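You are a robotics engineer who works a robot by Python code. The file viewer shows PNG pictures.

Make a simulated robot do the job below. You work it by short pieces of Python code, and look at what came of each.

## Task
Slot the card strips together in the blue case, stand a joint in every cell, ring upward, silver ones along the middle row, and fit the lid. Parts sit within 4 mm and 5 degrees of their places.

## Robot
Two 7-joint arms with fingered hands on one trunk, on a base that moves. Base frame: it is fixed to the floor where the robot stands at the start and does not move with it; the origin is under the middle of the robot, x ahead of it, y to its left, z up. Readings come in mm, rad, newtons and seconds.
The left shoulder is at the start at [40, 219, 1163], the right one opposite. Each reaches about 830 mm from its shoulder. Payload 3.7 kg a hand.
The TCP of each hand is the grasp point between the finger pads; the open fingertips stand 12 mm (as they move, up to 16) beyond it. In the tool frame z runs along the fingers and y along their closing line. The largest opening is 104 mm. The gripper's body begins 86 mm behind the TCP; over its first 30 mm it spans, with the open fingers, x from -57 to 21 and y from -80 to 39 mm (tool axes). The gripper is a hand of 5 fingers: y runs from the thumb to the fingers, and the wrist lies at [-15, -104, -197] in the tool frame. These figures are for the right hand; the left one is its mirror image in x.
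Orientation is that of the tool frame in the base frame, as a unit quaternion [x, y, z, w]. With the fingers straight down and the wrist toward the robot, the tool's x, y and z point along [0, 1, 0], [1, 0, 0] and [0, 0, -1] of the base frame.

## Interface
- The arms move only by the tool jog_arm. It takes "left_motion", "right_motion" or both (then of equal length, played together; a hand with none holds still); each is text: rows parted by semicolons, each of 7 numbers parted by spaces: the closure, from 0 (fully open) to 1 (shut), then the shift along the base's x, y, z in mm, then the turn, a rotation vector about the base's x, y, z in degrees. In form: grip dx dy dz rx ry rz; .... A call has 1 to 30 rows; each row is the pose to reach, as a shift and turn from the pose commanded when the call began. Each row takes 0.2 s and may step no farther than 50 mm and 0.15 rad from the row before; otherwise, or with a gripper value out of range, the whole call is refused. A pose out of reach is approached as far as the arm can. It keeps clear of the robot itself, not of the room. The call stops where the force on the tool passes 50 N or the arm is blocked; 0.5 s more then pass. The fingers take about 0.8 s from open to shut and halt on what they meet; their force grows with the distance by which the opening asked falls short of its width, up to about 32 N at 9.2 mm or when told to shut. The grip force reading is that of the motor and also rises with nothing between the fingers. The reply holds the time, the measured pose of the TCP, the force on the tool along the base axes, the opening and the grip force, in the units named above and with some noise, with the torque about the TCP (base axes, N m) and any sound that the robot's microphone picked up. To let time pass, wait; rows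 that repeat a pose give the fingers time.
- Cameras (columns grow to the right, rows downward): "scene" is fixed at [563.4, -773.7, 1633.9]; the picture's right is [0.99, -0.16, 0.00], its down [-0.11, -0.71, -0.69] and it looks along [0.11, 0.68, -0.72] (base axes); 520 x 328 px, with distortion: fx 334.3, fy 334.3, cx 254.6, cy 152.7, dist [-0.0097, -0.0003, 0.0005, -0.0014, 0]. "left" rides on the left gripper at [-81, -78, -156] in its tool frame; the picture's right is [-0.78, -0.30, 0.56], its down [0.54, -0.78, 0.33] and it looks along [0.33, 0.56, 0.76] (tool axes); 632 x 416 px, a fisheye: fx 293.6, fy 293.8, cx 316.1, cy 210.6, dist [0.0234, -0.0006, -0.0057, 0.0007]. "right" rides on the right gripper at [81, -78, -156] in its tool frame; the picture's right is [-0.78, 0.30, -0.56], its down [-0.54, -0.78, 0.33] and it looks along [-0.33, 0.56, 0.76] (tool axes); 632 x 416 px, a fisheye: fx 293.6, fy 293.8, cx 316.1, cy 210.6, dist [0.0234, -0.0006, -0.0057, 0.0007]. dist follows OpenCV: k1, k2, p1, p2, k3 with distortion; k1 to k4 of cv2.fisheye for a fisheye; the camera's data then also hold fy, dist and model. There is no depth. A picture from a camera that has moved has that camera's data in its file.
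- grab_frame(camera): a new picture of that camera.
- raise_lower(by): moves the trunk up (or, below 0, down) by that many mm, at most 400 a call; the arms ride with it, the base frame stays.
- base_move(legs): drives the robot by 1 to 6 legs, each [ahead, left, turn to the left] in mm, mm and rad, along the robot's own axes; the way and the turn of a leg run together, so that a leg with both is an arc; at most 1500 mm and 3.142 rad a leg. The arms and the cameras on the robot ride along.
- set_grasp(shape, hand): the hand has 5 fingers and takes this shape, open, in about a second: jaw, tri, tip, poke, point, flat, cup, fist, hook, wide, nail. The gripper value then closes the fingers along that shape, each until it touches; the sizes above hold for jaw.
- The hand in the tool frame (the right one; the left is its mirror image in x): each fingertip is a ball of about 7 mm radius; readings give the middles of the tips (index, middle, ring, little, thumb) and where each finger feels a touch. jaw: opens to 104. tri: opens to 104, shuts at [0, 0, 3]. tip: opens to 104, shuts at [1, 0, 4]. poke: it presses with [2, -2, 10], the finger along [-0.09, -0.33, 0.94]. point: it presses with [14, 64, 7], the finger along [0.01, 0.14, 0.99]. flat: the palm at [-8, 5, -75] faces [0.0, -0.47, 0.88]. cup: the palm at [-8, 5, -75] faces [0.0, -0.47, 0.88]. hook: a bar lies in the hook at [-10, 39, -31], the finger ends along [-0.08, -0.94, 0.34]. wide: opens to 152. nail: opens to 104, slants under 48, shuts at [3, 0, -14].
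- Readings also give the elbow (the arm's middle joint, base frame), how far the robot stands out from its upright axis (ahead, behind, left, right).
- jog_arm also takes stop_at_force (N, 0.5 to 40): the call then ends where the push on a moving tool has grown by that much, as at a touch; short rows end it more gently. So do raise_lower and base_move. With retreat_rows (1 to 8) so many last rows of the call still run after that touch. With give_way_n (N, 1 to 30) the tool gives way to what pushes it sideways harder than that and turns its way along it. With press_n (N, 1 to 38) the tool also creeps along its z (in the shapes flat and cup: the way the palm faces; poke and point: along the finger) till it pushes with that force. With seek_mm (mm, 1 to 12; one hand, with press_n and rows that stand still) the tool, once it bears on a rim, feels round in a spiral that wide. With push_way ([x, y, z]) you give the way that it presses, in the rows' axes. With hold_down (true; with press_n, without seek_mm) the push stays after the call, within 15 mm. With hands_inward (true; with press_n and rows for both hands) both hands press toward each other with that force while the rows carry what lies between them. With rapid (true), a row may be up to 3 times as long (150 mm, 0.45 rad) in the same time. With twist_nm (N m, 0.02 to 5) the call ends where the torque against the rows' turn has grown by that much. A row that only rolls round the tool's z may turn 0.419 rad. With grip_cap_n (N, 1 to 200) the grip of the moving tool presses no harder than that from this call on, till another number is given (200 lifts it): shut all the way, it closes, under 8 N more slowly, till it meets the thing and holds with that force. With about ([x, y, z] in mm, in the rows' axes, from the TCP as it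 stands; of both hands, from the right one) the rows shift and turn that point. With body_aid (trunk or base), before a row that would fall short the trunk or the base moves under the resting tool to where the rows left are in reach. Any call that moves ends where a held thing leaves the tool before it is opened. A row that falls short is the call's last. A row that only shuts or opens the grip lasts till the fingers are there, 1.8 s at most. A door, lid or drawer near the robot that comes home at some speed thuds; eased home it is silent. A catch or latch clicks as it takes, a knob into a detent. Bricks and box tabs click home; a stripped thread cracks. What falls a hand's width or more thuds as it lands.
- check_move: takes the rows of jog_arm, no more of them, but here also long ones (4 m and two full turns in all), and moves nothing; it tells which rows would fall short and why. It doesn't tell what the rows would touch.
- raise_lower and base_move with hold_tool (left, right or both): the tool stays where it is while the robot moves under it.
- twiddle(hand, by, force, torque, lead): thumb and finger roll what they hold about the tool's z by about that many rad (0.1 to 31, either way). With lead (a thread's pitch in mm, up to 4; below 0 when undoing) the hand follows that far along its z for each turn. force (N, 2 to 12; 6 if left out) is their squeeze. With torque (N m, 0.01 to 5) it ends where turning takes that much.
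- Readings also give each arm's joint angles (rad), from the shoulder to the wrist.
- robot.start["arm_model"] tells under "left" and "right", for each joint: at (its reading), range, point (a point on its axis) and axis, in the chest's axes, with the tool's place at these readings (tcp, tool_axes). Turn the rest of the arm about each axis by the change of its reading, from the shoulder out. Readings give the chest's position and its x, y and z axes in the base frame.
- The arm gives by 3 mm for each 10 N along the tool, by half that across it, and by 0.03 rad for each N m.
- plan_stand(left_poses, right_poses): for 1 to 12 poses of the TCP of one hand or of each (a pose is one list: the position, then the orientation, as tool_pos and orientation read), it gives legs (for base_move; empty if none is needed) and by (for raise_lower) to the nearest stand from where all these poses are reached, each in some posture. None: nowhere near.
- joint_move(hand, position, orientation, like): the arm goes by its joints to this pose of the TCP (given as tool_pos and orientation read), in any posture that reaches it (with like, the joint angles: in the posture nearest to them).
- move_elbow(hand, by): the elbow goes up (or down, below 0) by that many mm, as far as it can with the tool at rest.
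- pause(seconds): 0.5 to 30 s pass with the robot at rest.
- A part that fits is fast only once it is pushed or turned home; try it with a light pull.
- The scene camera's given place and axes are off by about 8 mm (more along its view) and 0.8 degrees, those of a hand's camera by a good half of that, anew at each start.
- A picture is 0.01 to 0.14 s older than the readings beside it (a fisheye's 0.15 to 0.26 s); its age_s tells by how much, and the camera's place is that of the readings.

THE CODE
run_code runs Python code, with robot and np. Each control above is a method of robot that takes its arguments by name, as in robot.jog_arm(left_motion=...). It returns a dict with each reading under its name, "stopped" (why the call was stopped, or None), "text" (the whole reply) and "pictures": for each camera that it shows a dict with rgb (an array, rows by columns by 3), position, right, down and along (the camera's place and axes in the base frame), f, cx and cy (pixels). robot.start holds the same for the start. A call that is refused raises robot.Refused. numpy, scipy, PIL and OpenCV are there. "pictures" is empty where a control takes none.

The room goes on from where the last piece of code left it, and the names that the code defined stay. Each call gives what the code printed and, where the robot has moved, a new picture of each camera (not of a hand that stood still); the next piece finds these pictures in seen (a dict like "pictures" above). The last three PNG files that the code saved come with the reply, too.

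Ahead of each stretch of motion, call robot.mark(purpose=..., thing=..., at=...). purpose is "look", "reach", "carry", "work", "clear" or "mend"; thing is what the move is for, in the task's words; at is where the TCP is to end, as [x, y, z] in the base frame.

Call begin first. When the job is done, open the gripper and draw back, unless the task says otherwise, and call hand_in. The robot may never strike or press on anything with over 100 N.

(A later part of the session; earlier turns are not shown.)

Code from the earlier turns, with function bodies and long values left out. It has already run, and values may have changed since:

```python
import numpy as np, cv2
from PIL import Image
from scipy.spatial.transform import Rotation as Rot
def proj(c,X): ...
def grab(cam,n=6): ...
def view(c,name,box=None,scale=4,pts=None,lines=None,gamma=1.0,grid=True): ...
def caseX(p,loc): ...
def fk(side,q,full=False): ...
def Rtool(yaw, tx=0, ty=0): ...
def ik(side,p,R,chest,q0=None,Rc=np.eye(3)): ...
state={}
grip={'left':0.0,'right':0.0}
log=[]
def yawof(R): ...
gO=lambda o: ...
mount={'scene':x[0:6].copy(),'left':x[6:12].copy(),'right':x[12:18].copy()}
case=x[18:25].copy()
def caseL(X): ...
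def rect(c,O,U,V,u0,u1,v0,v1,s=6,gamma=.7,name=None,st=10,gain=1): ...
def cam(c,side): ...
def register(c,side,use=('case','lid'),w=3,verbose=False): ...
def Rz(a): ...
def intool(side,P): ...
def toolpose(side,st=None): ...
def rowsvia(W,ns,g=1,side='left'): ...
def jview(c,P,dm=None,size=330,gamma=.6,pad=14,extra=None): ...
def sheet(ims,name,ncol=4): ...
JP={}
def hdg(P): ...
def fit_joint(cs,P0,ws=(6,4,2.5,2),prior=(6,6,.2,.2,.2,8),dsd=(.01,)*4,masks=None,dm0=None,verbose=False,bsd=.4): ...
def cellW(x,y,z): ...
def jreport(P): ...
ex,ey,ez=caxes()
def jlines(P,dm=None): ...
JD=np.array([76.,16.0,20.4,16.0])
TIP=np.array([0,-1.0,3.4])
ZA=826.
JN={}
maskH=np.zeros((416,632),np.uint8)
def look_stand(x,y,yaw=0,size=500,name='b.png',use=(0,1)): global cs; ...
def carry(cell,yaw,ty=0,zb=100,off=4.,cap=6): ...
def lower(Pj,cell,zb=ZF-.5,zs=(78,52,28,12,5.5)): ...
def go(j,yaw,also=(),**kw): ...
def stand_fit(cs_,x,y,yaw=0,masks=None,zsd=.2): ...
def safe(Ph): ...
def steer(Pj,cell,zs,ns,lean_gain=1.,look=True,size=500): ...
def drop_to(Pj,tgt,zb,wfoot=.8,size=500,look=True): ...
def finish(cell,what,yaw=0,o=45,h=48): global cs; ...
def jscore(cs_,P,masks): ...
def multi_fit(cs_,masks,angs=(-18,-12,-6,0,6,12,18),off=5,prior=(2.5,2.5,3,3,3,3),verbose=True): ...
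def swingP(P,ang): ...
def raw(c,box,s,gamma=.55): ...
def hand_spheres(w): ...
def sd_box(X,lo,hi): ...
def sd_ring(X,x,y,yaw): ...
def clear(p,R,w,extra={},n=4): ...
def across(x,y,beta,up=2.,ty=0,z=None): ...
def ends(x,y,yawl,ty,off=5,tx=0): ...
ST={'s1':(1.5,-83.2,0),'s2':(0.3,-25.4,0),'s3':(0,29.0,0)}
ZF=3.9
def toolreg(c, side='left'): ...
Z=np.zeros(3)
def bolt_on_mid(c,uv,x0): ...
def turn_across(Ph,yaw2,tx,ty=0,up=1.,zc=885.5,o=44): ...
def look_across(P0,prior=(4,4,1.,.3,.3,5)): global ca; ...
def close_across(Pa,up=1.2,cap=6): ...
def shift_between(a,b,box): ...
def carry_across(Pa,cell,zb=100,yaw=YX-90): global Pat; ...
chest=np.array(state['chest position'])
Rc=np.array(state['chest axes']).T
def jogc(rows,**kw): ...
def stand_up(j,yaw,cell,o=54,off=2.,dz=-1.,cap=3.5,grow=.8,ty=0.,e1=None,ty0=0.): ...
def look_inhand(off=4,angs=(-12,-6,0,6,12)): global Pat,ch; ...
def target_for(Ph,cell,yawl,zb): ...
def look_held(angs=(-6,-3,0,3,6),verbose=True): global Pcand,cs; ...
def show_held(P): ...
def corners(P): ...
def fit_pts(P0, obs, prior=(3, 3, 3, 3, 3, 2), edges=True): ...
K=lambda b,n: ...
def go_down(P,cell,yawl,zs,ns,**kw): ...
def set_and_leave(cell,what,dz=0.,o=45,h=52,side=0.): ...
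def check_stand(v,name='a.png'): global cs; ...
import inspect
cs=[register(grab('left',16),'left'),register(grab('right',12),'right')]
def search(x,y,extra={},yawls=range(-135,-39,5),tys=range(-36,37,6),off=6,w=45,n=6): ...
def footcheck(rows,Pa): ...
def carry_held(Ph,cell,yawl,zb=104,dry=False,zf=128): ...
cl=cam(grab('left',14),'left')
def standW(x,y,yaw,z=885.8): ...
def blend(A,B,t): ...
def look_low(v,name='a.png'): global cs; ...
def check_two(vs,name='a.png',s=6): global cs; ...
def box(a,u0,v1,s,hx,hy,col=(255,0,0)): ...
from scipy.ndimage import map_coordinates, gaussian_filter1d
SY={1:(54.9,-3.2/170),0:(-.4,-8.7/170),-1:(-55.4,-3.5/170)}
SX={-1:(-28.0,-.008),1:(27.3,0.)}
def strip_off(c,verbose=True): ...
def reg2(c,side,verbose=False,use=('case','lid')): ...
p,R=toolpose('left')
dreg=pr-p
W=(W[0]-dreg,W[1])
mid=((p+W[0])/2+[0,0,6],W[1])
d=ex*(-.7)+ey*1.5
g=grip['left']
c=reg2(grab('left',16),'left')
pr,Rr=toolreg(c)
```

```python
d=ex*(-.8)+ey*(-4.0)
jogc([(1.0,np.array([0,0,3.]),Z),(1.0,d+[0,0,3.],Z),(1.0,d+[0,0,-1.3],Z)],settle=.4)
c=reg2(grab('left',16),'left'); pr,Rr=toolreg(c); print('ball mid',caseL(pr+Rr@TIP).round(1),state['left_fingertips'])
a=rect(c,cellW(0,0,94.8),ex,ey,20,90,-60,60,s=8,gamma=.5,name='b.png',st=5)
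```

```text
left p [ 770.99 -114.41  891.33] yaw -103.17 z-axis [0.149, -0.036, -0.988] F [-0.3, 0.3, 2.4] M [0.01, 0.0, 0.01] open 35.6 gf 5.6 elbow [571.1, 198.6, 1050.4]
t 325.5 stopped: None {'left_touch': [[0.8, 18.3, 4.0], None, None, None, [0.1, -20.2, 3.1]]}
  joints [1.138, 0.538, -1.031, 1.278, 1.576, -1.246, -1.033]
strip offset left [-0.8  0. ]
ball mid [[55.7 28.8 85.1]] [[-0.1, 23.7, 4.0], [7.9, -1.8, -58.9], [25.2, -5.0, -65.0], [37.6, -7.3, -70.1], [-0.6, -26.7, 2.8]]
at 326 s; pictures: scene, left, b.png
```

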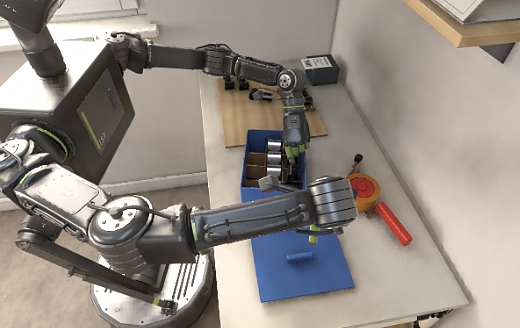

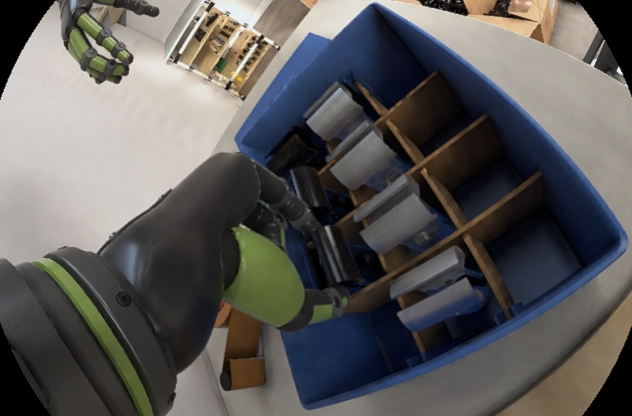

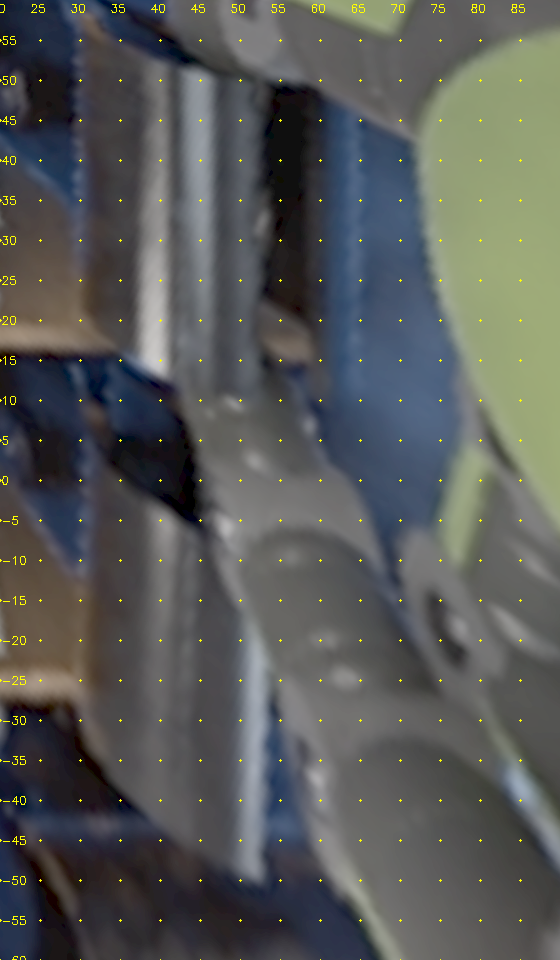

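```python
set_and_leave((56,29),'black',dz=0.,o=43.5,h=52,side=-.8)
c=reg2(grab('left',20),'left')
a=rect(c,cellW(0,0,94.8),ex,ey,-30,90,-100,100,s=6,gamma=.5,name='b.png',st=5)
```

```text
left p [ 771.73 -113.54  942.4 ] yaw -103.11 z-axis [0.15, -0.035, -0.988] F [-0.6, 0.2, 0.9] M [0.02, 0.0, 0.01] open 46.1 gf 0.0 elbow [577.2, 202.1, 1075.3]
t 327.2 stopped: None {}
  joints [1.225, 0.55, -1.025, 1.302, 1.613, -1.316, -0.976]
strip offset left [ 0.2 -0.8]
at 327 s; pictures: scene, left, b.png
```

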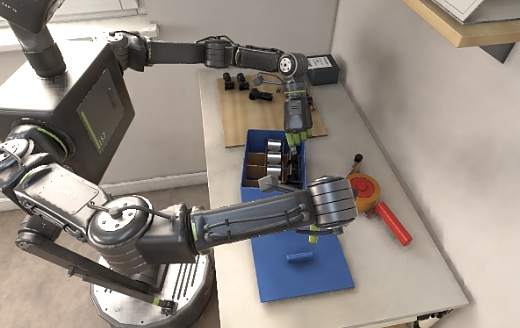

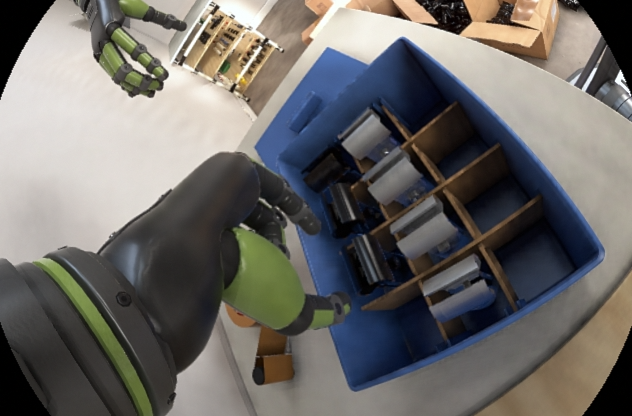

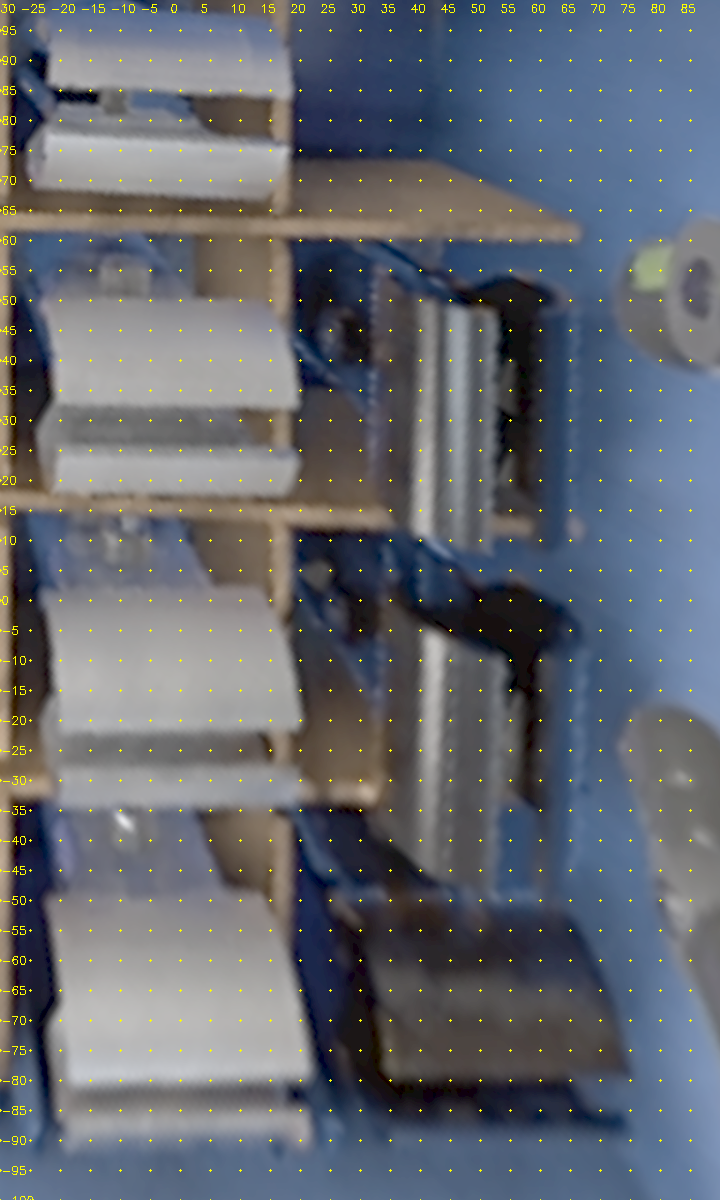

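```python
ST['b1']=(56.2,28.6,90); ST['b2']=(56.6,-29.2,90)
print(JP[6][0],hdg(JP[6]))
go(6,hdg(JP[6])-90,ty=0)
print(state['left_joint angles'])
```

```text
[713.58 298.02 825.72] -20.958395432120827
left p [711.83 295.74 871.63] yaw -111.19 z-axis [-0.001, -0.005, -1.0] F [0.4, 0.4, -0.8] M [0.01, 0.01, -0.01] open 52.4 gf 0.1 elbow [467.3, 370.9, 1089.5]
t 330.7 stopped: None {}
[(52, 0.24)] v [-0.16 -0.89 -0.02 -0.01  0.01 -5.54] bloom -0.41
6 [713.4 297.1 826. ] -26.5
[0.944, 1.189, -0.906, 1.014, 1.957, -1.737, -1.892]
at 331 s; pictures: scene, left, a.png
```

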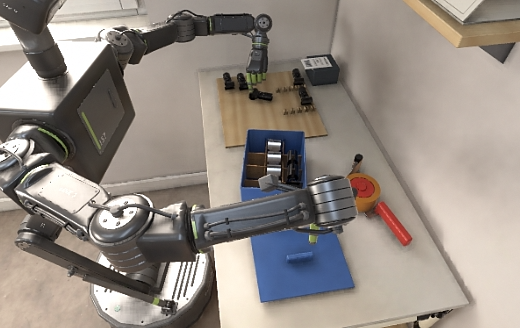

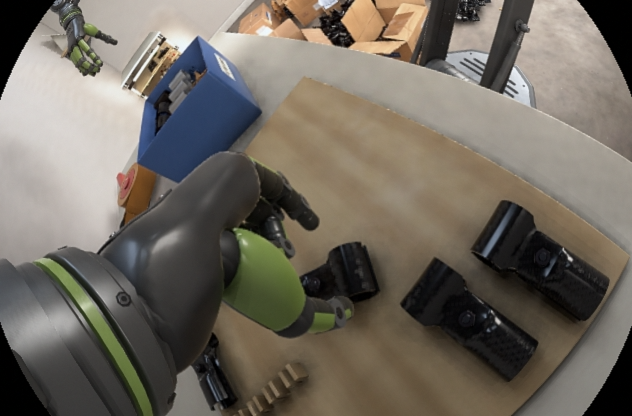

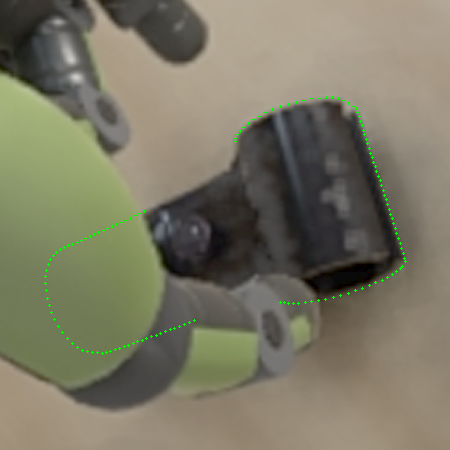

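```python
csn=cam(grab('scene',20),'scene') if 'scene' in mount else None
P,dm=fit_joint([cl,csn],JN[6],masks=[maskH,None],verbose=True,ws=(3,2,1.5)); print(P[0].round(1),hdg(P))
P6=P
im=[jview(csn,P,size=450),jview(cl,P,size=450)]
for j in(4,5):
    P,dm=fit_joint([cl],(np.array([*JP[j][0][:2],ZA]),Rz(hdg(JP[j]))),masks=[maskH],verbose=True); print(j,P[0].round(1),round(hdg(P),1)); JP[j]=P; im.append(jview(cl,P,size=450))
sheet(im,'a.png',2)
```

```text
[(52, 0.26), (24, 0.14)] v [ 0.15 -0.05 -0.02 -0.01  0.01 -0.22] bloom -0.24
[713.6 297.1 826. ] -26.717409159687133
[(114, 0.31)] v [ 1.92  0.45 -0.02  0.01  0.03  0.5 ] bloom -0.16
4 [623.8 370.4 826. ] 93.8
[(110, 0.24)] v [-0.38 -3.32 -0.02  0.01  0.   -1.36] bloom -0.28
5 [682.4 356.6 826. ] 94.5
at 331 s; pictures: a.png
```

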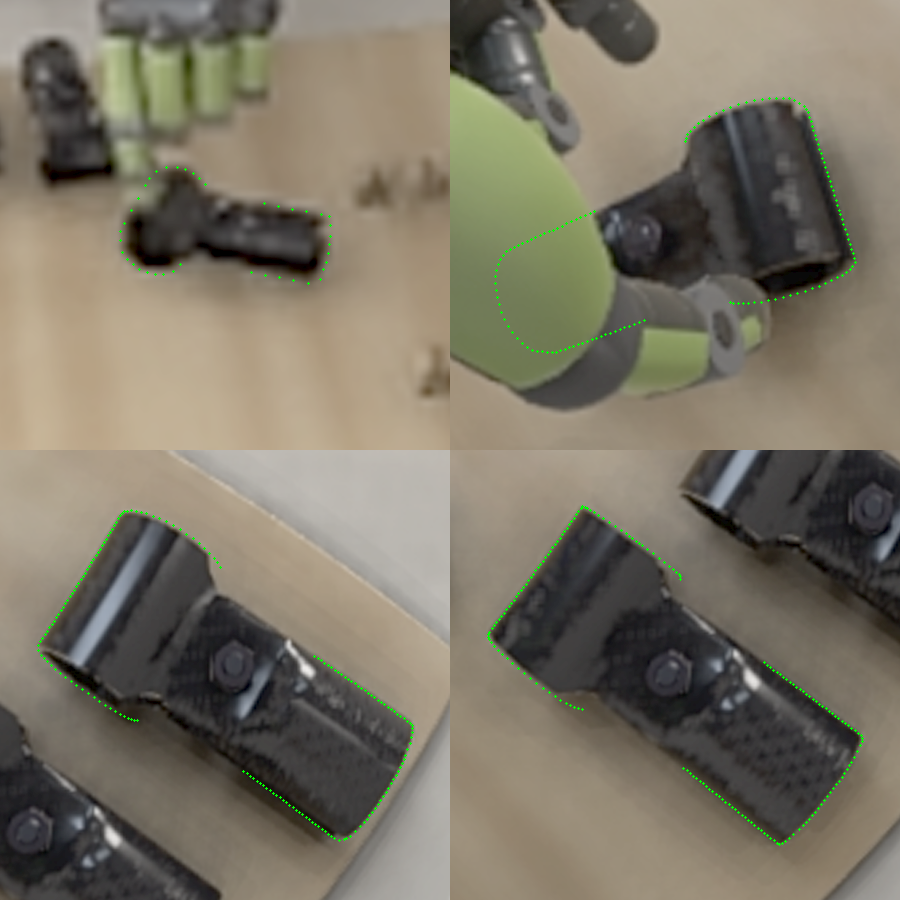

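```python
JP[6]=P6
Ph=stand_up(6,hdg(JP[6])-90,(-55.5,-29),off=1.5,dz=-1.,ty=-4.)
```

```text
left p [712.67 297.62 829.95] yaw -116.29 z-axis [0.001, 0.002, -1.0] F [0.5, -0.2, 0.3] M [0.0, 0.0, 0.01] open 36.9 gf 2.9 elbow [481.1, 356.6, 1075.5]
t 333.1 stopped: None {'left_touch': [[0.1, 18.9, 4.8], None, None, None, [0.5, -21.3, 2.9]]}
  joints [0.915, 1.11, -0.925, 0.906, 1.897, -1.738, -2.042]
left hand would fall short: row 7, 8 (row 7: joint 4 at its end (1 is at the shoulder); short by 9.0 mm and 0.0 rad; no clear posture reaches the last pose from here; it does with the base 100.0 mm ahead and 0.0 to the left; it does with the tool turned by [0.471, -0.227, -0.035] rad about the base axes; with body_aid the robot looks for a place from which the rows are in reach)
left fingertips at the last pose, as now bent (base frame): [[783.0, 234.0, 888.0], [806.0, 254.0, 942.0], [824.0, 250.0, 949.0], [834.0, 246.0, 954.0], [806.0, 281.0, 889.0]]
Traceback (most recent call last):
  File "code190", line 2, in <module>
    Ph=stand_up(6,hdg(JP[6])-90,(-55.5,-29),off=1.5,dz=-1.,ty=-4.)
  File "code149", line 19, in stand_up
    jogc(rows,settle=.5)
    ~~~~^^^^^^^^^^^^^^^^
  File "code145", line 3, in jogc
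    if 'every row is in reach' not in s['text']: print(s['text']); raise RuntimeError('reach')
                                                                   ^^^^^^^^^^^^^^^^^^^^^^^^^^^
RuntimeError: reach
at 333 s; pictures: scene, left
```

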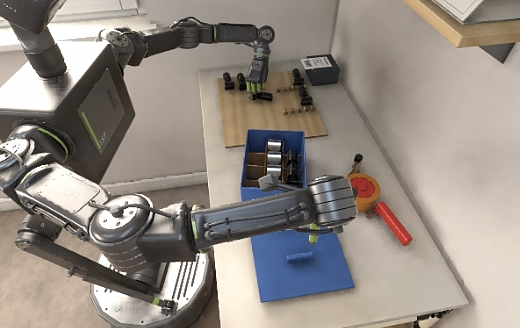

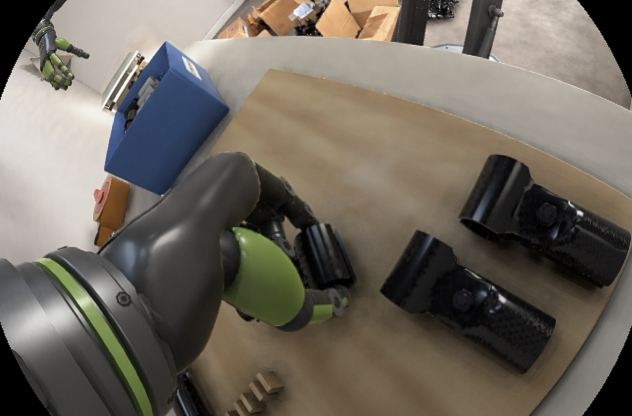

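```python
def arc_rows(P,off,dz=-1.,grow=.8,dty=0.,e1=None):
    p,R=toolpose('left'); L=JD[0]+off; h0=15.8+dz; rad=np.hypot(L,h0); e0=np.arctan2(h0,L); a=P[1][:,0]; rows=[]; yv=R[:,1]
    for f in (.08,.22,.38,.54,.69,.82,.93,1.):
        e=e0+f*np.pi/2; r_=rad+grow*min(1,f*1.5); x=L-r_*np.cos(e)
        if e1 is not None: x=max(0,x-(L-rad*np.cos(np.radians(e1))))
        d=a*x+np.array([0,0,r_*np.sin(e)-h0]); th=dty*min(1,f*1.15); Q=Rot.from_rotvec(yv*np.radians(th)).as_matrix()
        rows.append((1.0,d+R@TIP-Q@R@TIP,yv*th))
    return rows
for ty in(6,9,12): print(ty,clear(*ends(-55.5,-29,-90,ty,3.5),45,n=3))
rows=arc_rows(JP[6],1.5,dty=9.)
jogc(rows,settle=.5); Ph=look_inhand(3.5)
```

```text
6 [(12.8, 'short0', 'thumb0'), (13.1, 'short-54', 'index0'), (14.9, 'wall-x', 'index1')]
9 [(12.8, 'short0', 'thumb0'), (13.1, 'short-54', 'index0'), (13.1, 'wall-x', 'index1')]
12 [(11.2, 'wall-x', 'index1'), (12.8, 'short0', 'thumb0'), (13.1, 'short-54', 'index0')]
left p [793.94 256.51 893.44] yaw -116.65 z-axis [0.14, -0.068, -0.988] F [0.3, 0.3, -0.9] M [0.0, 0.0, -0.01] open 36.4 gf 3.8 elbow [533.9, 308.6, 1094.5]
t 335.3 stopped: None {'left_touch': [[-0.2, 19.7, 3.8], None, None, None, [1.2, -20.5, 3.9]]}
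  joints [1.189, 0.918, -0.911, 0.639, 1.784, -1.805, -2.114]
[(-12, np.float64(-11.9), 31), (-6, np.float64(-4.8), 38), (0, np.float64(2.5), 48), (6, np.float64(6.7), 91), (12, np.float64(11.4), 47)]
pinch in joint frame [-3.5 -1.2 -0.2] lean (swing, along closing) [ 6.7 -0.7] ring [794.5 256.  886.6]
at 335 s; pictures: scene, left, c.png
```

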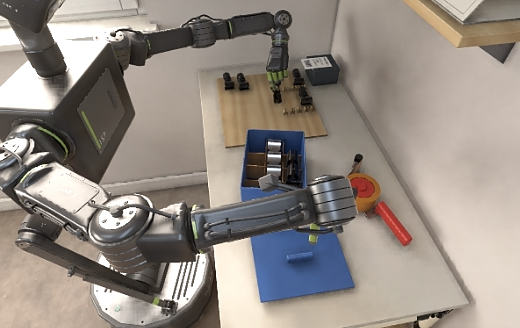

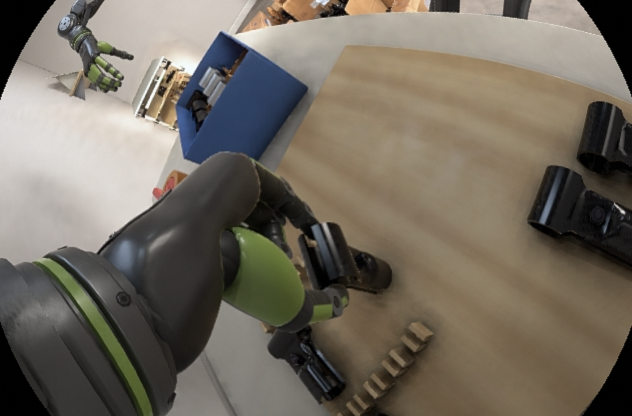

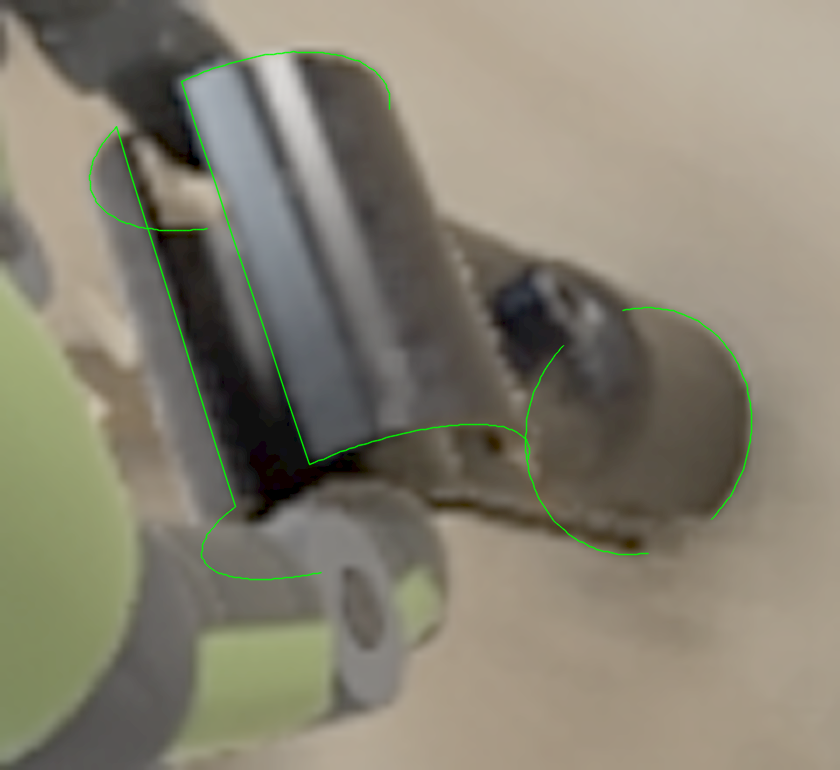

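```python
robot.mark(purpose='carry',thing='black joint',at=[float(a) for a in target_for(Ph,(-55.3,-28.7),-90,ZF)[0][0]])
P=carry_held(Ph,(-55.3,-28.7),-90,zb=112)
```

```text
rows 16 foot clearance (14.3, 'wall-x') hand [(12.6, 'short0', 'thumb0'), (13.5, 'short-54', 'index0'), (17.8, 'wall-x', 'index1')]
left p [ 651.73 -144.79  998.21] yaw -102.77 z-axis [0.042, -0.018, -0.999] F [0.7, 0.1, -0.4] M [-0.05, -0.02, -0.01] open 35.1 gf 5.9 elbow [578.6, 212.9, 1092.8]
t 339.4 stopped: None {'left_touch': [[-0.4, 19.1, 3.9], None, None, None, [-1.2, -21.1, 3.5]]}
  joints [1.278, 0.599, -1.045, 1.726, 1.649, -1.354, -0.504]
as held:
ring [-55.3 -27.6 188.2] foot [-55.  -27.5 112.2] foot lean x,y deg [0.3 0.1] ring axis deg -90.2
  pinch in joint frame [-2.3 -1.2 -1.4]
[(87, -6, -6.4), (98, -3, -2.0), (109, 0, 0.1), (127, 3, 2.8), (89, 6, 6.7)]
best:
ring [-55.4 -27.2 188.3] foot [-51.4 -28.  112.4] foot lean x,y deg [ 3.  -0.6] ring axis deg -90.6
  pinch in joint frame [-2.1 -0.8 -1.6]
at 339 s; pictures: scene, left, a.png
```

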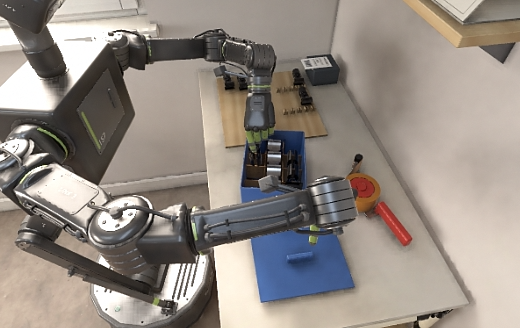

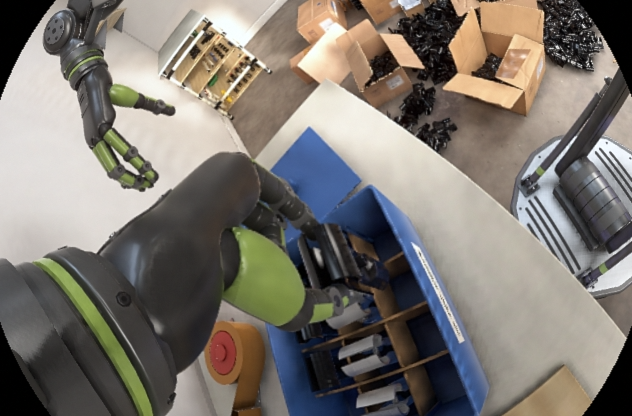

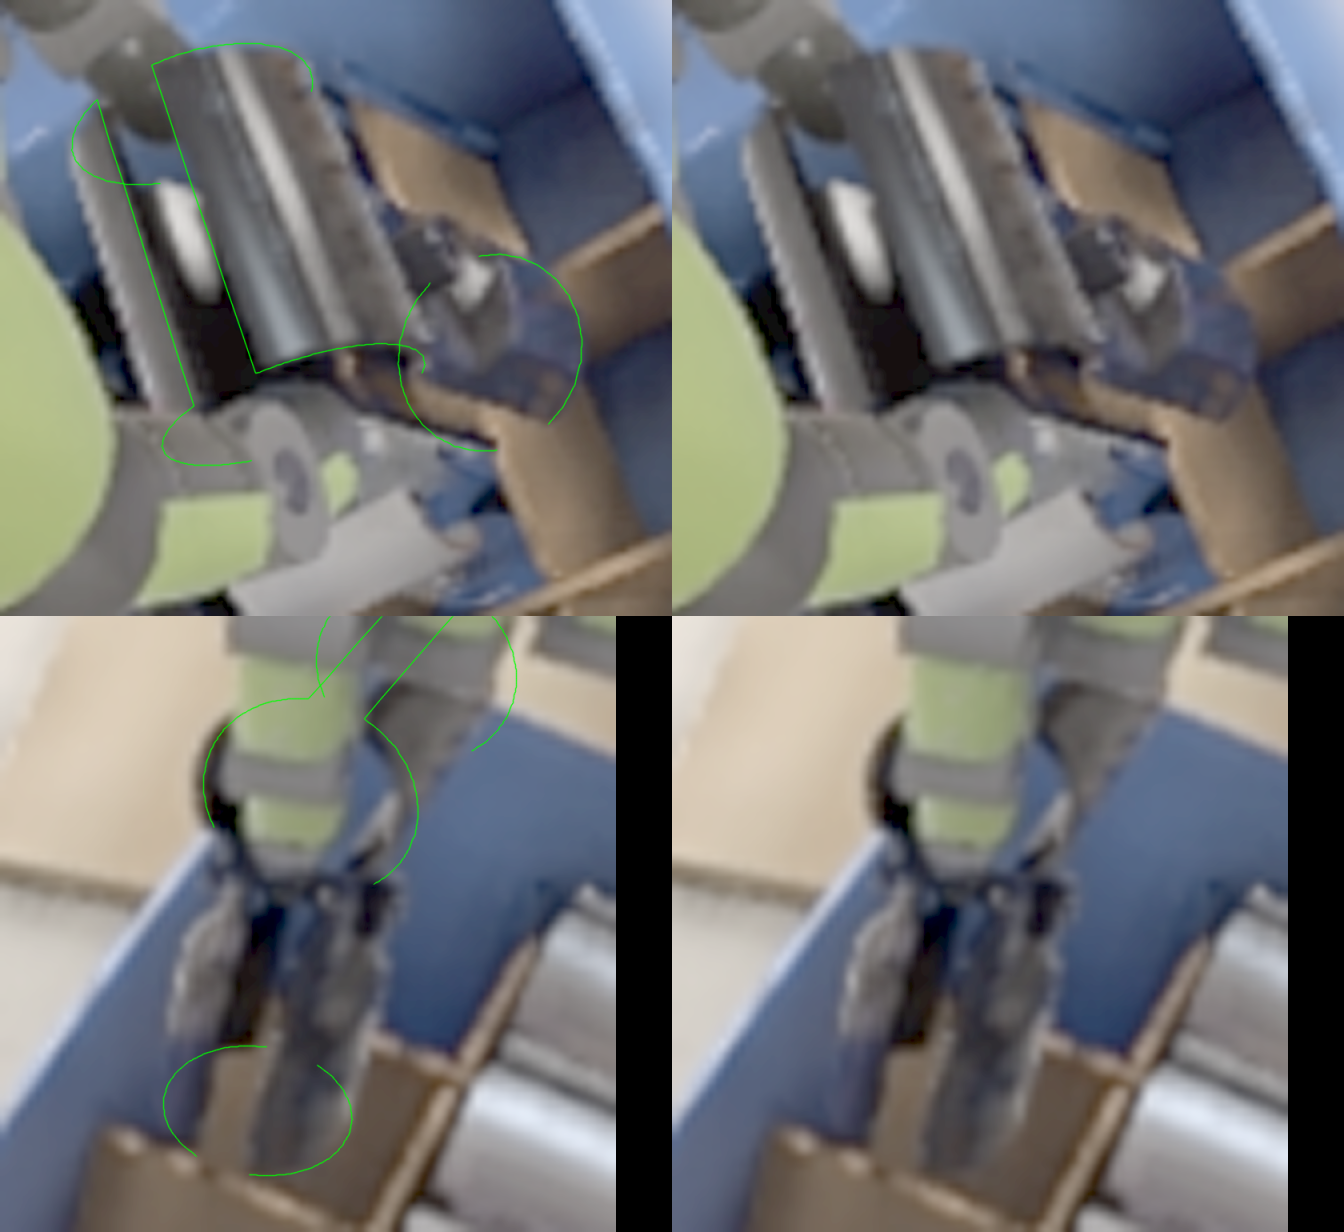

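```python
P=blend(Pcand[0],Pcand[3],.9); Pat=intool('left',P)
# the in-hand pose is in the registered frame: refer it to the registered tool pose
pr,Rr=toolreg(cs[0]); Pat=(Rr.T@(P[0]-pr),Rr.T@P[1])
d=strip_off(cs[0],False); print(d); P=(P[0]-ex*d[0]-ey*d[1],P[1])
go_down(P,(-55.3,-28.7),-90,(70,24,ZF+2.5),(2,2,2))
def look_low(name='a.png',x=(-95,-20),y=(-65,10)):
    global cs
    cs=[reg2(grab('left',16),'left'),reg2(grab('right',12),'right')]
    pr,Rr=toolreg(cs[0]); P0=(pr+Rr@Pat[0],Rr@Pat[1]); jreport(P0); print('ball mid',caseL(pr+Rr@TIP).round(1),'reading',caseL(toolpose('left')[0]+toolpose('left')[1]@TIP).round(1))
    a=view(cs[0],'t.png',(285,205,415,325),6,gamma=.5,lines=jlines(P0),grid=False)
    uv=proj(cs[1],P0[0])[0]; u0,v0=int(uv[0]-30),int(max(0,uv[1]-30)); b=view(cs[1],'t.png',(u0,v0,u0+60,v0+72),10,gamma=.5,lines=jlines(P0),grid=False)
    import os; os.remove('t.png'); Image.fromarray(np.hstack([a,b])).save(name); return P0
P0=look_low()
```

```text
[0.38 1.62]
ball z at the end [-53.4 -26.3  84.5]
left p [ 650.75 -144.85  890.97] yaw -102.25 z-axis [-0.012, 0.007, -1.0] F [-1.0, 0.1, -0.8] M [-0.03, 0.01, 0.0] open 35.4 gf 6.3 elbow [565.2, 212.6, 1039.8]
t 341.1 stopped: None {'left_touch': [[0.6, 19.0, 3.7], None, None, None, [0.0, -20.9, 2.7]]}
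  joints [1.089, 0.59, -1.114, 1.66, 1.552, -1.237, -0.614]
strip offset left [-1.9 -0.6]
strip offset right [-0.8  0. ]
ring [-53.6 -27.8  80.5] foot [-54.  -27.8   4.5] foot lean x,y deg [-0.4 -0. ] ring axis deg -90.0
  pinch in joint frame [-2.7 -1.1  1.5]
ball mid [[-53.1 -27.   83.8]] reading [[-55.1 -26.7  83.2]]
at 341 s; pictures: scene, left, a.png
```

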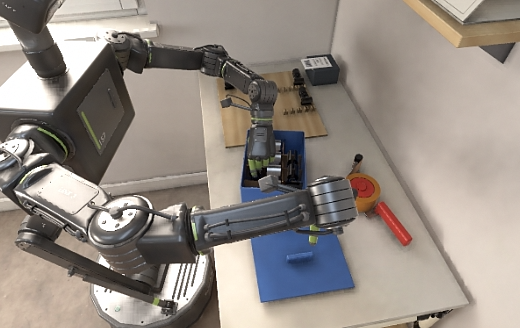

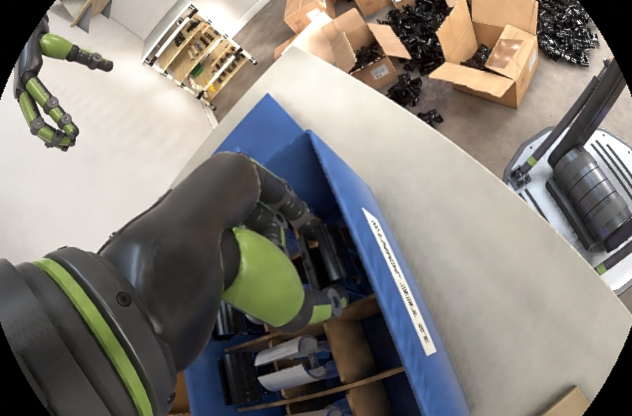

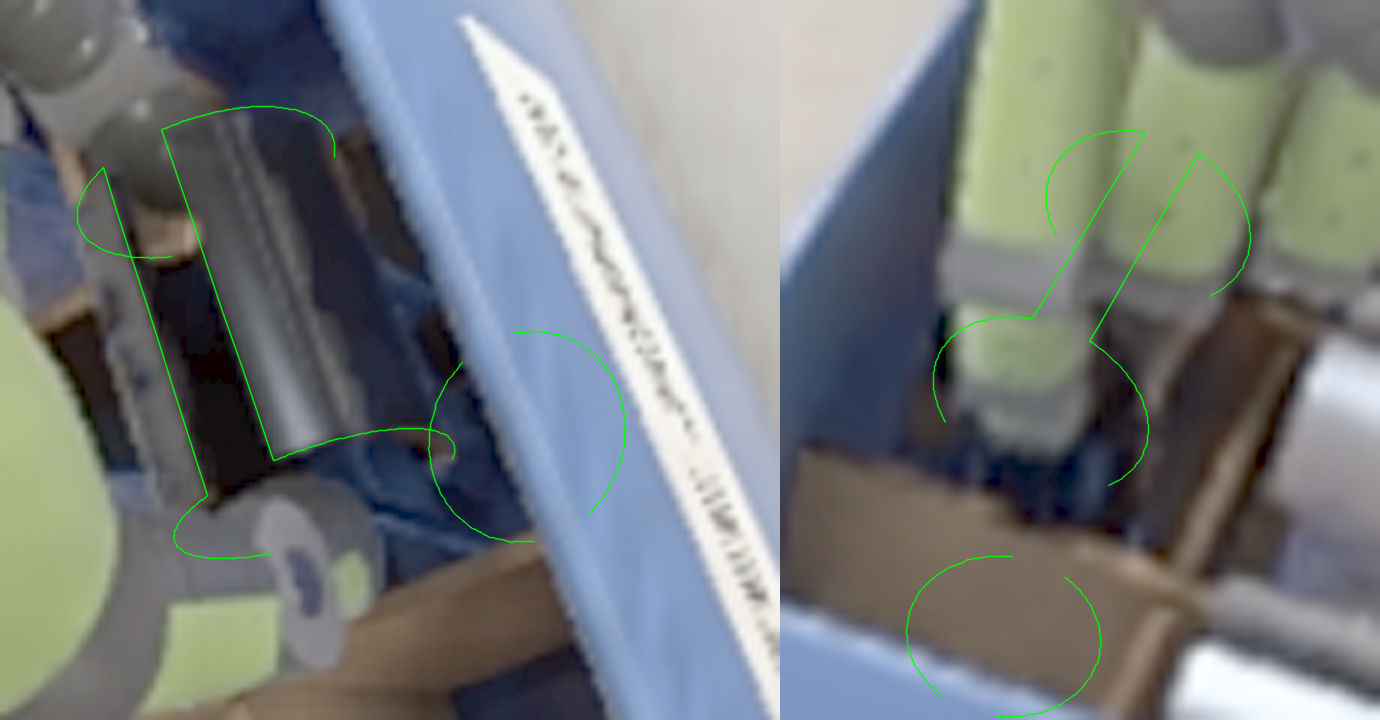

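```python
d=ex*(-1.)+ey*(-.7)
jogc([(1.0,d+[0,0,-.3],Z),(1.0,d+[0,0,-2.2],Z)],settle=.1)
set_and_leave((-55,-28.5),'black',dz=0.,o=48,h=52)
c=reg2(grab('left',20),'left'); cr=reg2(grab('right',20),'right')
a=rect(c,cellW(0,0,94.8),ex,ey,-90,30,-70,40,s=6,gamma=.5,st=5); b=rect(cr,cellW(0,0,94.8),ex,ey,-90,30,-70,40,s=6,gamma=.5,st=5)
Image.fromarray(np.hstack([a,b])).save('a.png')
```

```text
left p [ 650.7  -144.57  889.21] yaw -102.35 z-axis [-0.01, 0.007, -1.0] F [-0.1, 0.4, -2.1] M [0.03, 0.0, 0.0] open 34.8 gf 6.2 elbow [563.8, 217.0, 1038.4]
t 341.9 stopped: None {'left_touch': [[-0.7, 19.1, 4.1], None, None, None, [0.2, -21.4, 3.0]]}
  joints [1.084, 0.588, -1.115, 1.662, 1.546, -1.232, -0.613]
left p [ 649.68 -146.53  942.12] yaw -102.30 z-axis [-0.008, 0.006, -1.0] F [0.2, 0.0, -0.9] M [-0.02, -0.03, -0.01] open 50.4 gf 0.0 elbow [572.1, 214.8, 1065.3]
t 343.8 stopped: None {}
  joints [1.183, 0.592, -1.093, 1.689, 1.609, -1.3, -0.546]
strip offset left [-0.5 -0.8]
strip offset right [-0.6 -0.5]
at 344 s; pictures: scene, left, a.png
```

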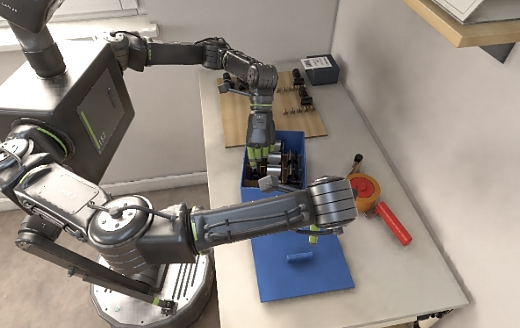

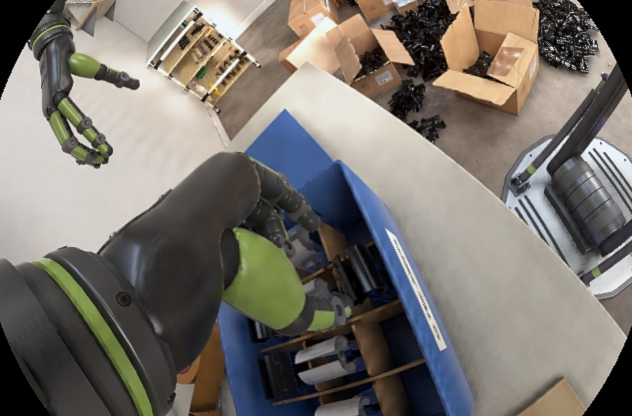

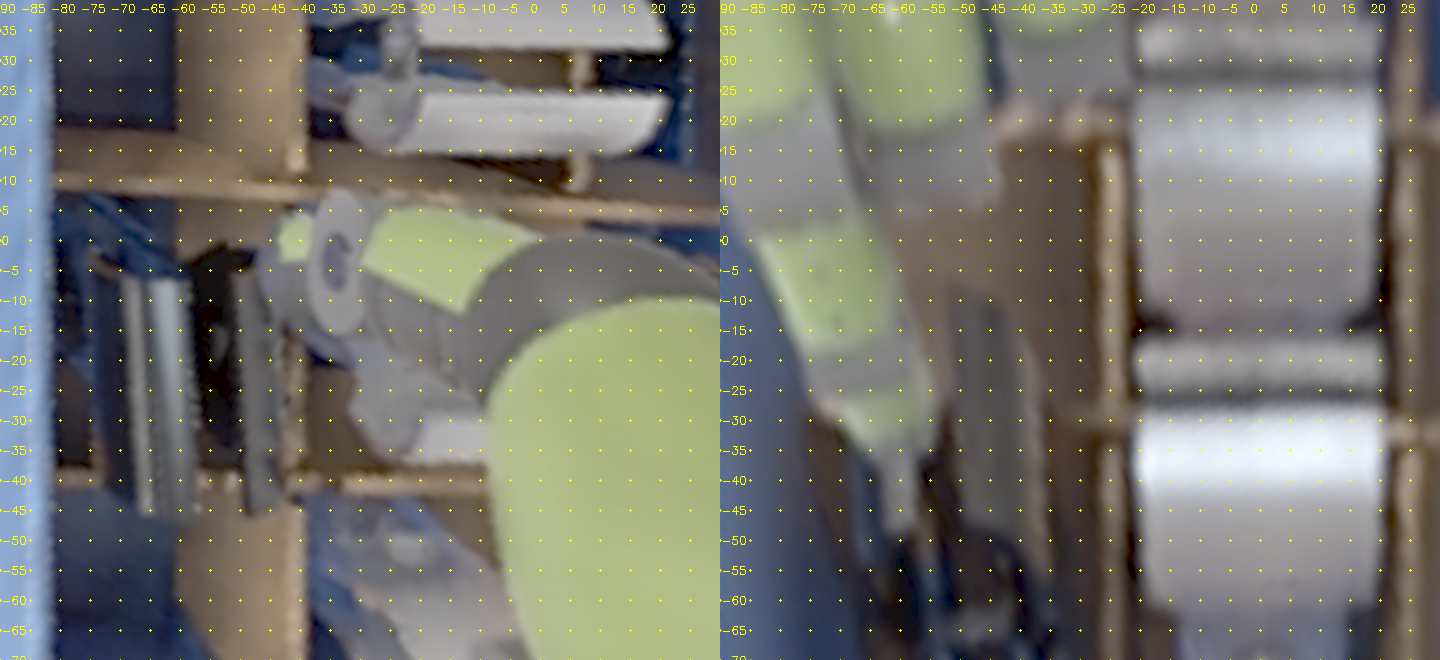

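```python
ST['b3']=(-54,-27,93)
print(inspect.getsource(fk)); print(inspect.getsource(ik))
for j in robot.start['arm_model']['left']['joints'] if 'joints' in robot.start['arm_model']['left'] else []: print(j)
print(robot.start['arm_model']['left'] if 'joints' not in robot.start['arm_model']['left'] else '')
for i,l in enumerate(log):
    p,R=l['TP']['left']
    if l['time']>120 and p[1]>150: print(i,p.round(0),round(yawof(R)),R[:,2].round(2),l.get('left_joint angles'),l.get('left_elbow'))
```

```text
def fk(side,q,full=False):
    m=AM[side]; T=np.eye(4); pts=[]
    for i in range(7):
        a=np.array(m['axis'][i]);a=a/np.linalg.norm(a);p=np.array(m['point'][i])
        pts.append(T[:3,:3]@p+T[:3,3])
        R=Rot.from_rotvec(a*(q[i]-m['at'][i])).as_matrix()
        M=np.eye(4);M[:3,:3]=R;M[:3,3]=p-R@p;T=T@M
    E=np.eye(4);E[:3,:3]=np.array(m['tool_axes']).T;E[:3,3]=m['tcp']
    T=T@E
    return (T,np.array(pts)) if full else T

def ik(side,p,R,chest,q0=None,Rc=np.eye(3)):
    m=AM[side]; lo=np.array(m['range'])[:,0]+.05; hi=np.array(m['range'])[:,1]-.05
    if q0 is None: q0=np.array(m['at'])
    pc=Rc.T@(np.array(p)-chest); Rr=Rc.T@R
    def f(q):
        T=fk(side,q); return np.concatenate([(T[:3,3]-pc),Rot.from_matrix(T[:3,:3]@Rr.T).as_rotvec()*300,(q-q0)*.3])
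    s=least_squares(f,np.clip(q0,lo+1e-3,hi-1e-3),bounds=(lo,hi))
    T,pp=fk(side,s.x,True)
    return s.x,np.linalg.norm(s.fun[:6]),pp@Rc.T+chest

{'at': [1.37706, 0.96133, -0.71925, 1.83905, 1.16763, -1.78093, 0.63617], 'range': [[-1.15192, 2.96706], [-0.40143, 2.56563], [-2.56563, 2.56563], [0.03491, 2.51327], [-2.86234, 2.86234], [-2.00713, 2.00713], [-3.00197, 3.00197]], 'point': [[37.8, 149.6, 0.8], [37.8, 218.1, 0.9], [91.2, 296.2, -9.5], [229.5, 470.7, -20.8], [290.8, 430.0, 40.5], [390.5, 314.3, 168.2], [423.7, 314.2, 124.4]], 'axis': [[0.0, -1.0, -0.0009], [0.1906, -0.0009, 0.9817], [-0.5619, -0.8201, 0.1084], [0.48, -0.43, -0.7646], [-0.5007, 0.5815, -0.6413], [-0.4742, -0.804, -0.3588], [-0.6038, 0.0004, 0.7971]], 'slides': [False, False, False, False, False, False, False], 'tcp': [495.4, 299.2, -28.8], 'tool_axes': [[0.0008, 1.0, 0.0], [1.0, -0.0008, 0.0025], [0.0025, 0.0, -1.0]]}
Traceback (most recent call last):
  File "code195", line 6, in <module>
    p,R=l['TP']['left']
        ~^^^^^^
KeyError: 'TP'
at 344 s; pictures: none, as the robot has not moved
```

```python
for i,l in enumerate(log):
    if 'TP' not in l: continue
    p,R=l['TP']['left']
    if l['time']>150 and p[1]>150: print(i,p.round(0),round(yawof(R)),R[:,2].round(2),l.get('left_joint angles'),l.get('left_elbow'))
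print({k:v for k,v in state.items() if 'chest' in k}); print(chest,Rc)
q=np.array(state['left_joint angles'])
for nm,(x,y) in dict(J5=(682.4,356.6),J4=(623.8,370.4),J10=(911,348),J11=(910.6,216.7)).items():
    for ty,dy,z in((0,0,828),(20,0,828),(0,45,893),(30,45,893),(-30,45,893)):
        R=Rtool(4,0,ty); qq,e,pp=ik('left',np.array([x,y+dy,z])-R@TIP,R,chest,np.array([1.1,.9,-1.,1.5,1.5,-.6,-.3]),Rc)
        print(nm,ty,dy,qq.round(2),round(e,1),'elbow',pp[3].round(0),'wrist',pp[5].round(0))
```

```text
65 [733. 185. 874.] 50 [-0. -0. -1.] [1.169, 1.143, -1.381, 1.941, 0.747, -1.695, 1.923] [490.0, 356.6, 1106.7]
66 [731. 184. 826.] 50 [-0. -0. -1.] [1.108, 1.11, -1.447, 1.887, 0.681, -1.6, 1.977] [491.8, 352.1, 1093.5]
78 [659. 209. 870.] 7 [-0. -0. -1.] [1.143, 1.611, -1.501, 2.269, 0.695, -1.04, 1.33] [370.6, 427.5, 1154.9]
79 [658. 206. 832.] 7 [-0. -0. -1.] [1.061, 1.555, -1.562, 2.224, 0.546, -0.984, 1.442] [384.9, 424.8, 1144.2]
80 [650. 266. 931.] 6 [-0. -0. -1.] [1.199, 1.833, -1.363, 2.255, 1.002, -0.986, 1.019] [307.9, 438.0, 1184.3]
91 [663. 157. 873.] -80 [-0.   -0.01 -1.  ] [0.871, 1.45, -1.086, 1.806, 2.0, -0.972, -1.014] [410.1, 415.0, 1128.0]
92 [663. 161. 827.] -81 [ 0.01  0.   -1.  ] [0.791, 1.41, -1.124, 1.761, 1.977, -0.88, -1.093] [414.0, 408.1, 1116.4]
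93 [605. 153. 930.] -81 [ 0.01  0.   -1.  ] [0.866, 1.646, -1.005, 2.084, 2.028, -0.958, -0.885] [366.7, 430.0, 1173.1]
97 [849. 381. 873.] 89 [-0. -0. -1.] [1.155, 0.887, -1.021, 0.843, 0.593, -1.639, 1.681] [536.5, 297.8, 1081.6]
98 [851. 381. 828.] 89 [ 0. -0. -1.] [1.089, 0.84, -1.014, 0.757, 0.581, -1.536, 1.709] [537.7, 287.8, 1062.8]
99 [759. 382. 890.] 89 [ 0. -0. -1.] [0.944, 1.216, -0.953, 1.442, 0.761, -1.799, 1.906] [464.5, 378.0, 1095.2]
100 [753. 381. 889.] -1 [ 0.42 -0.   -0.91] [0.972, 1.772, -1.541, 1.758, -0.319, -0.213, 2.023] [329.9, 434.0, 1182.7]
101 [756. 380. 890.] -1 [ 0.42 -0.   -0.91] [0.955, 1.766, -1.52, 1.751, -0.295, -0.211, 2.005] [331.8, 434.6, 1184.4]
102 [757. 379. 896.] 0 [ 0.42 -0.01 -0.91] [0.92, 1.777, -1.477, 1.759, -0.251, -0.208, 1.969] [332.1, 437.2, 1185.7]
109 [695. 169. 831.] -10 [-0.04 -0.24 -0.97] [0.618, 1.508, -1.068, 1.977, 0.998, -0.534, 0.899] [390.8, 420.2, 1131.6]
110 [731. 162. 864.] -99 [ 0. -0. -1.] [0.939, 1.119, -0.962, 1.332, 1.95, -1.398, -1.403] [481.8, 357.9, 1077.9]
111 [730. 163. 828.] -100 [-0.  0. -1.] [0.887, 1.077, -0.97, 1.276, 1.93, -1.367, -1.478] [480.7, 349.3, 1063.2]
112 [637. 179. 894.] -100 [ 0.  0. -1.] [0.764, 1.44, -0.904, 1.756, 2.082, -1.258, -1.344] [408.5, 413.0, 1126.3]
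135 [712. 296. 872.] -111 [-0. -0. -1.] [0.944, 1.189, -0.906, 1.014, 1.957, -1.737, -1.892] [467.3, 370.9, 1089.5]
136 [713. 298. 830.] -116 [ 0.  0. -1.] [0.915, 1.11, -0.925, 0.906, 1.897, -1.738, -2.042] [481.1, 356.6, 1075.5]
137 [794. 257. 893.] -117 [ 0.14 -0.07 -0.99] [1.189, 0.918, -0.911, 0.639, 1.784, -1.805, -2.114] [533.9, 308.6, 1094.5]
{'chest position': [193.2, -82.7, 1159.4], 'chest axes': [[0.9675, -0.2528, -0.0031], [0.2528, 0.9675, 0.0004], [0.0029, -0.0011, 1.0]]}
[ 192.2  -82.  1157.7] [[ 0.97  0.25  0.  ]
 [-0.25  0.97 -0.  ]
 [-0.    0.    1.  ]]
J5 0 0 [ 0.98  1.75 -1.52  1.83  0.98 -0.49  0.84] 0.0 elbow [ 336.  432. 1180.] wrist [ 578.  364. 1029.]
J5 20 0 [ 0.86  1.65 -1.38  1.96  0.56 -0.91  1.06] 0.0 elbow [ 363.  427. 1165.] wrist [ 583.  295. 1022.]
J5 0 45 [ 0.97  1.86 -1.36  1.77  1.41 -0.56  0.41] 0.0 elbow [ 307.  433. 1203.] wrist [ 578.  409. 1094.]
J5 30 45 [ 0.97  1.73 -1.33  2.    0.62 -1.06  0.83] 0.0 elbow [ 342.  431. 1181.] wrist [ 585.  307. 1074.]
J5 -30 45 [ 1.26  1.81 -1.7   1.4   2.58 -0.68 -0.5 ] 0.0 elbow [ 311.  436. 1173.] wrist [ 571.  507. 1059.]
J4 0 0 [ 1.22  1.92 -1.79  1.96  0.93 -0.46  0.8 ] 0.0 elbow [ 279.  436. 1186.] wrist [ 520.  378. 1029.]
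J4 20 0 [ 1.04  1.81 -1.65  2.11  0.44 -0.86  1.14] 0.0 elbow [ 316.  434. 1186.] wrist [ 524.  309. 1022.]
J4 0 45 [ 1.01  2.03 -1.49  1.89  1.46 -0.47  0.34] 0.0 elbow [ 258.  429. 1226.] wrist [ 520.  423. 1094.]
J4 30 45 [ 1.1   1.91 -1.54  2.15  0.55 -1.    0.88] 0.0 elbow [ 287.  435. 1199.] wrist [ 527.  321. 1074.]
J4 -30 45 [ 1.48  1.99 -1.86  1.51  2.47 -0.74 -0.49] 0.0 elbow [ 252.  436. 1164.] wrist [ 513.  521. 1059.]
J10 0 0 [ 1.1   0.96 -1.1   0.68  1.35 -0.77  0.  ] 0.0 elbow [ 520.  316. 1078.] wrist [ 807.  356. 1029.]
J10 20 0 [ 1.11  0.94 -1.18  0.87  0.81 -0.87  0.35] 0.0 elbow [ 524.  310. 1075.] wrist [ 812.  286. 1022.]
J10 0 45 [ 1.25  0.99 -1.07  0.56  1.4  -0.9  -0.18] 0.0 elbow [ 525.  321. 1108.] wrist [ 807.  401. 1094.]
J10 30 45 [ 1.21  0.99 -1.2   0.91  0.71 -0.99  0.27] 0.0 elbow [ 522.  321. 1099.] wrist [ 814.  299. 1074.]
J10 -30 45 [ 1.26  0.92 -0.88  0.13  1.89 -1.08 -0.55] 29.8 elbow [ 538.  304. 1109.] wrist [ 772.  475. 1063.]
J11 0 0 [ 1.07  0.91 -1.11  1.05  0.97 -0.88  0.54] 0.0 elbow [ 526.  303. 1065.] wrist [ 806.  224. 1029.]
J11 20 0 [ 1.12  0.8  -1.2   1.07  0.62 -1.1   0.64] 0.0 elbow [ 545.  272. 1062.] wrist [ 811.  155. 1022.]
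J11 0 45 [ 1.18  1.   -1.11  1.05  1.09 -0.97  0.4 ] 0.0 elbow [ 518.  325. 1096.] wrist [ 806.  269. 1094.]
J11 30 45 [ 1.22  0.86 -1.23  1.12  0.57 -1.24  0.52] 0.0 elbow [ 546.  286. 1089.] wrist [ 813.  167. 1074.]
J11 -30 45 [ 1.05  1.01 -0.91  0.77  1.77 -0.88 -0.03] 0.0 elbow [ 509.  329. 1079.] wrist [ 799.  367. 1059.]
at 344 s; pictures: none, as the robot has not moved
```

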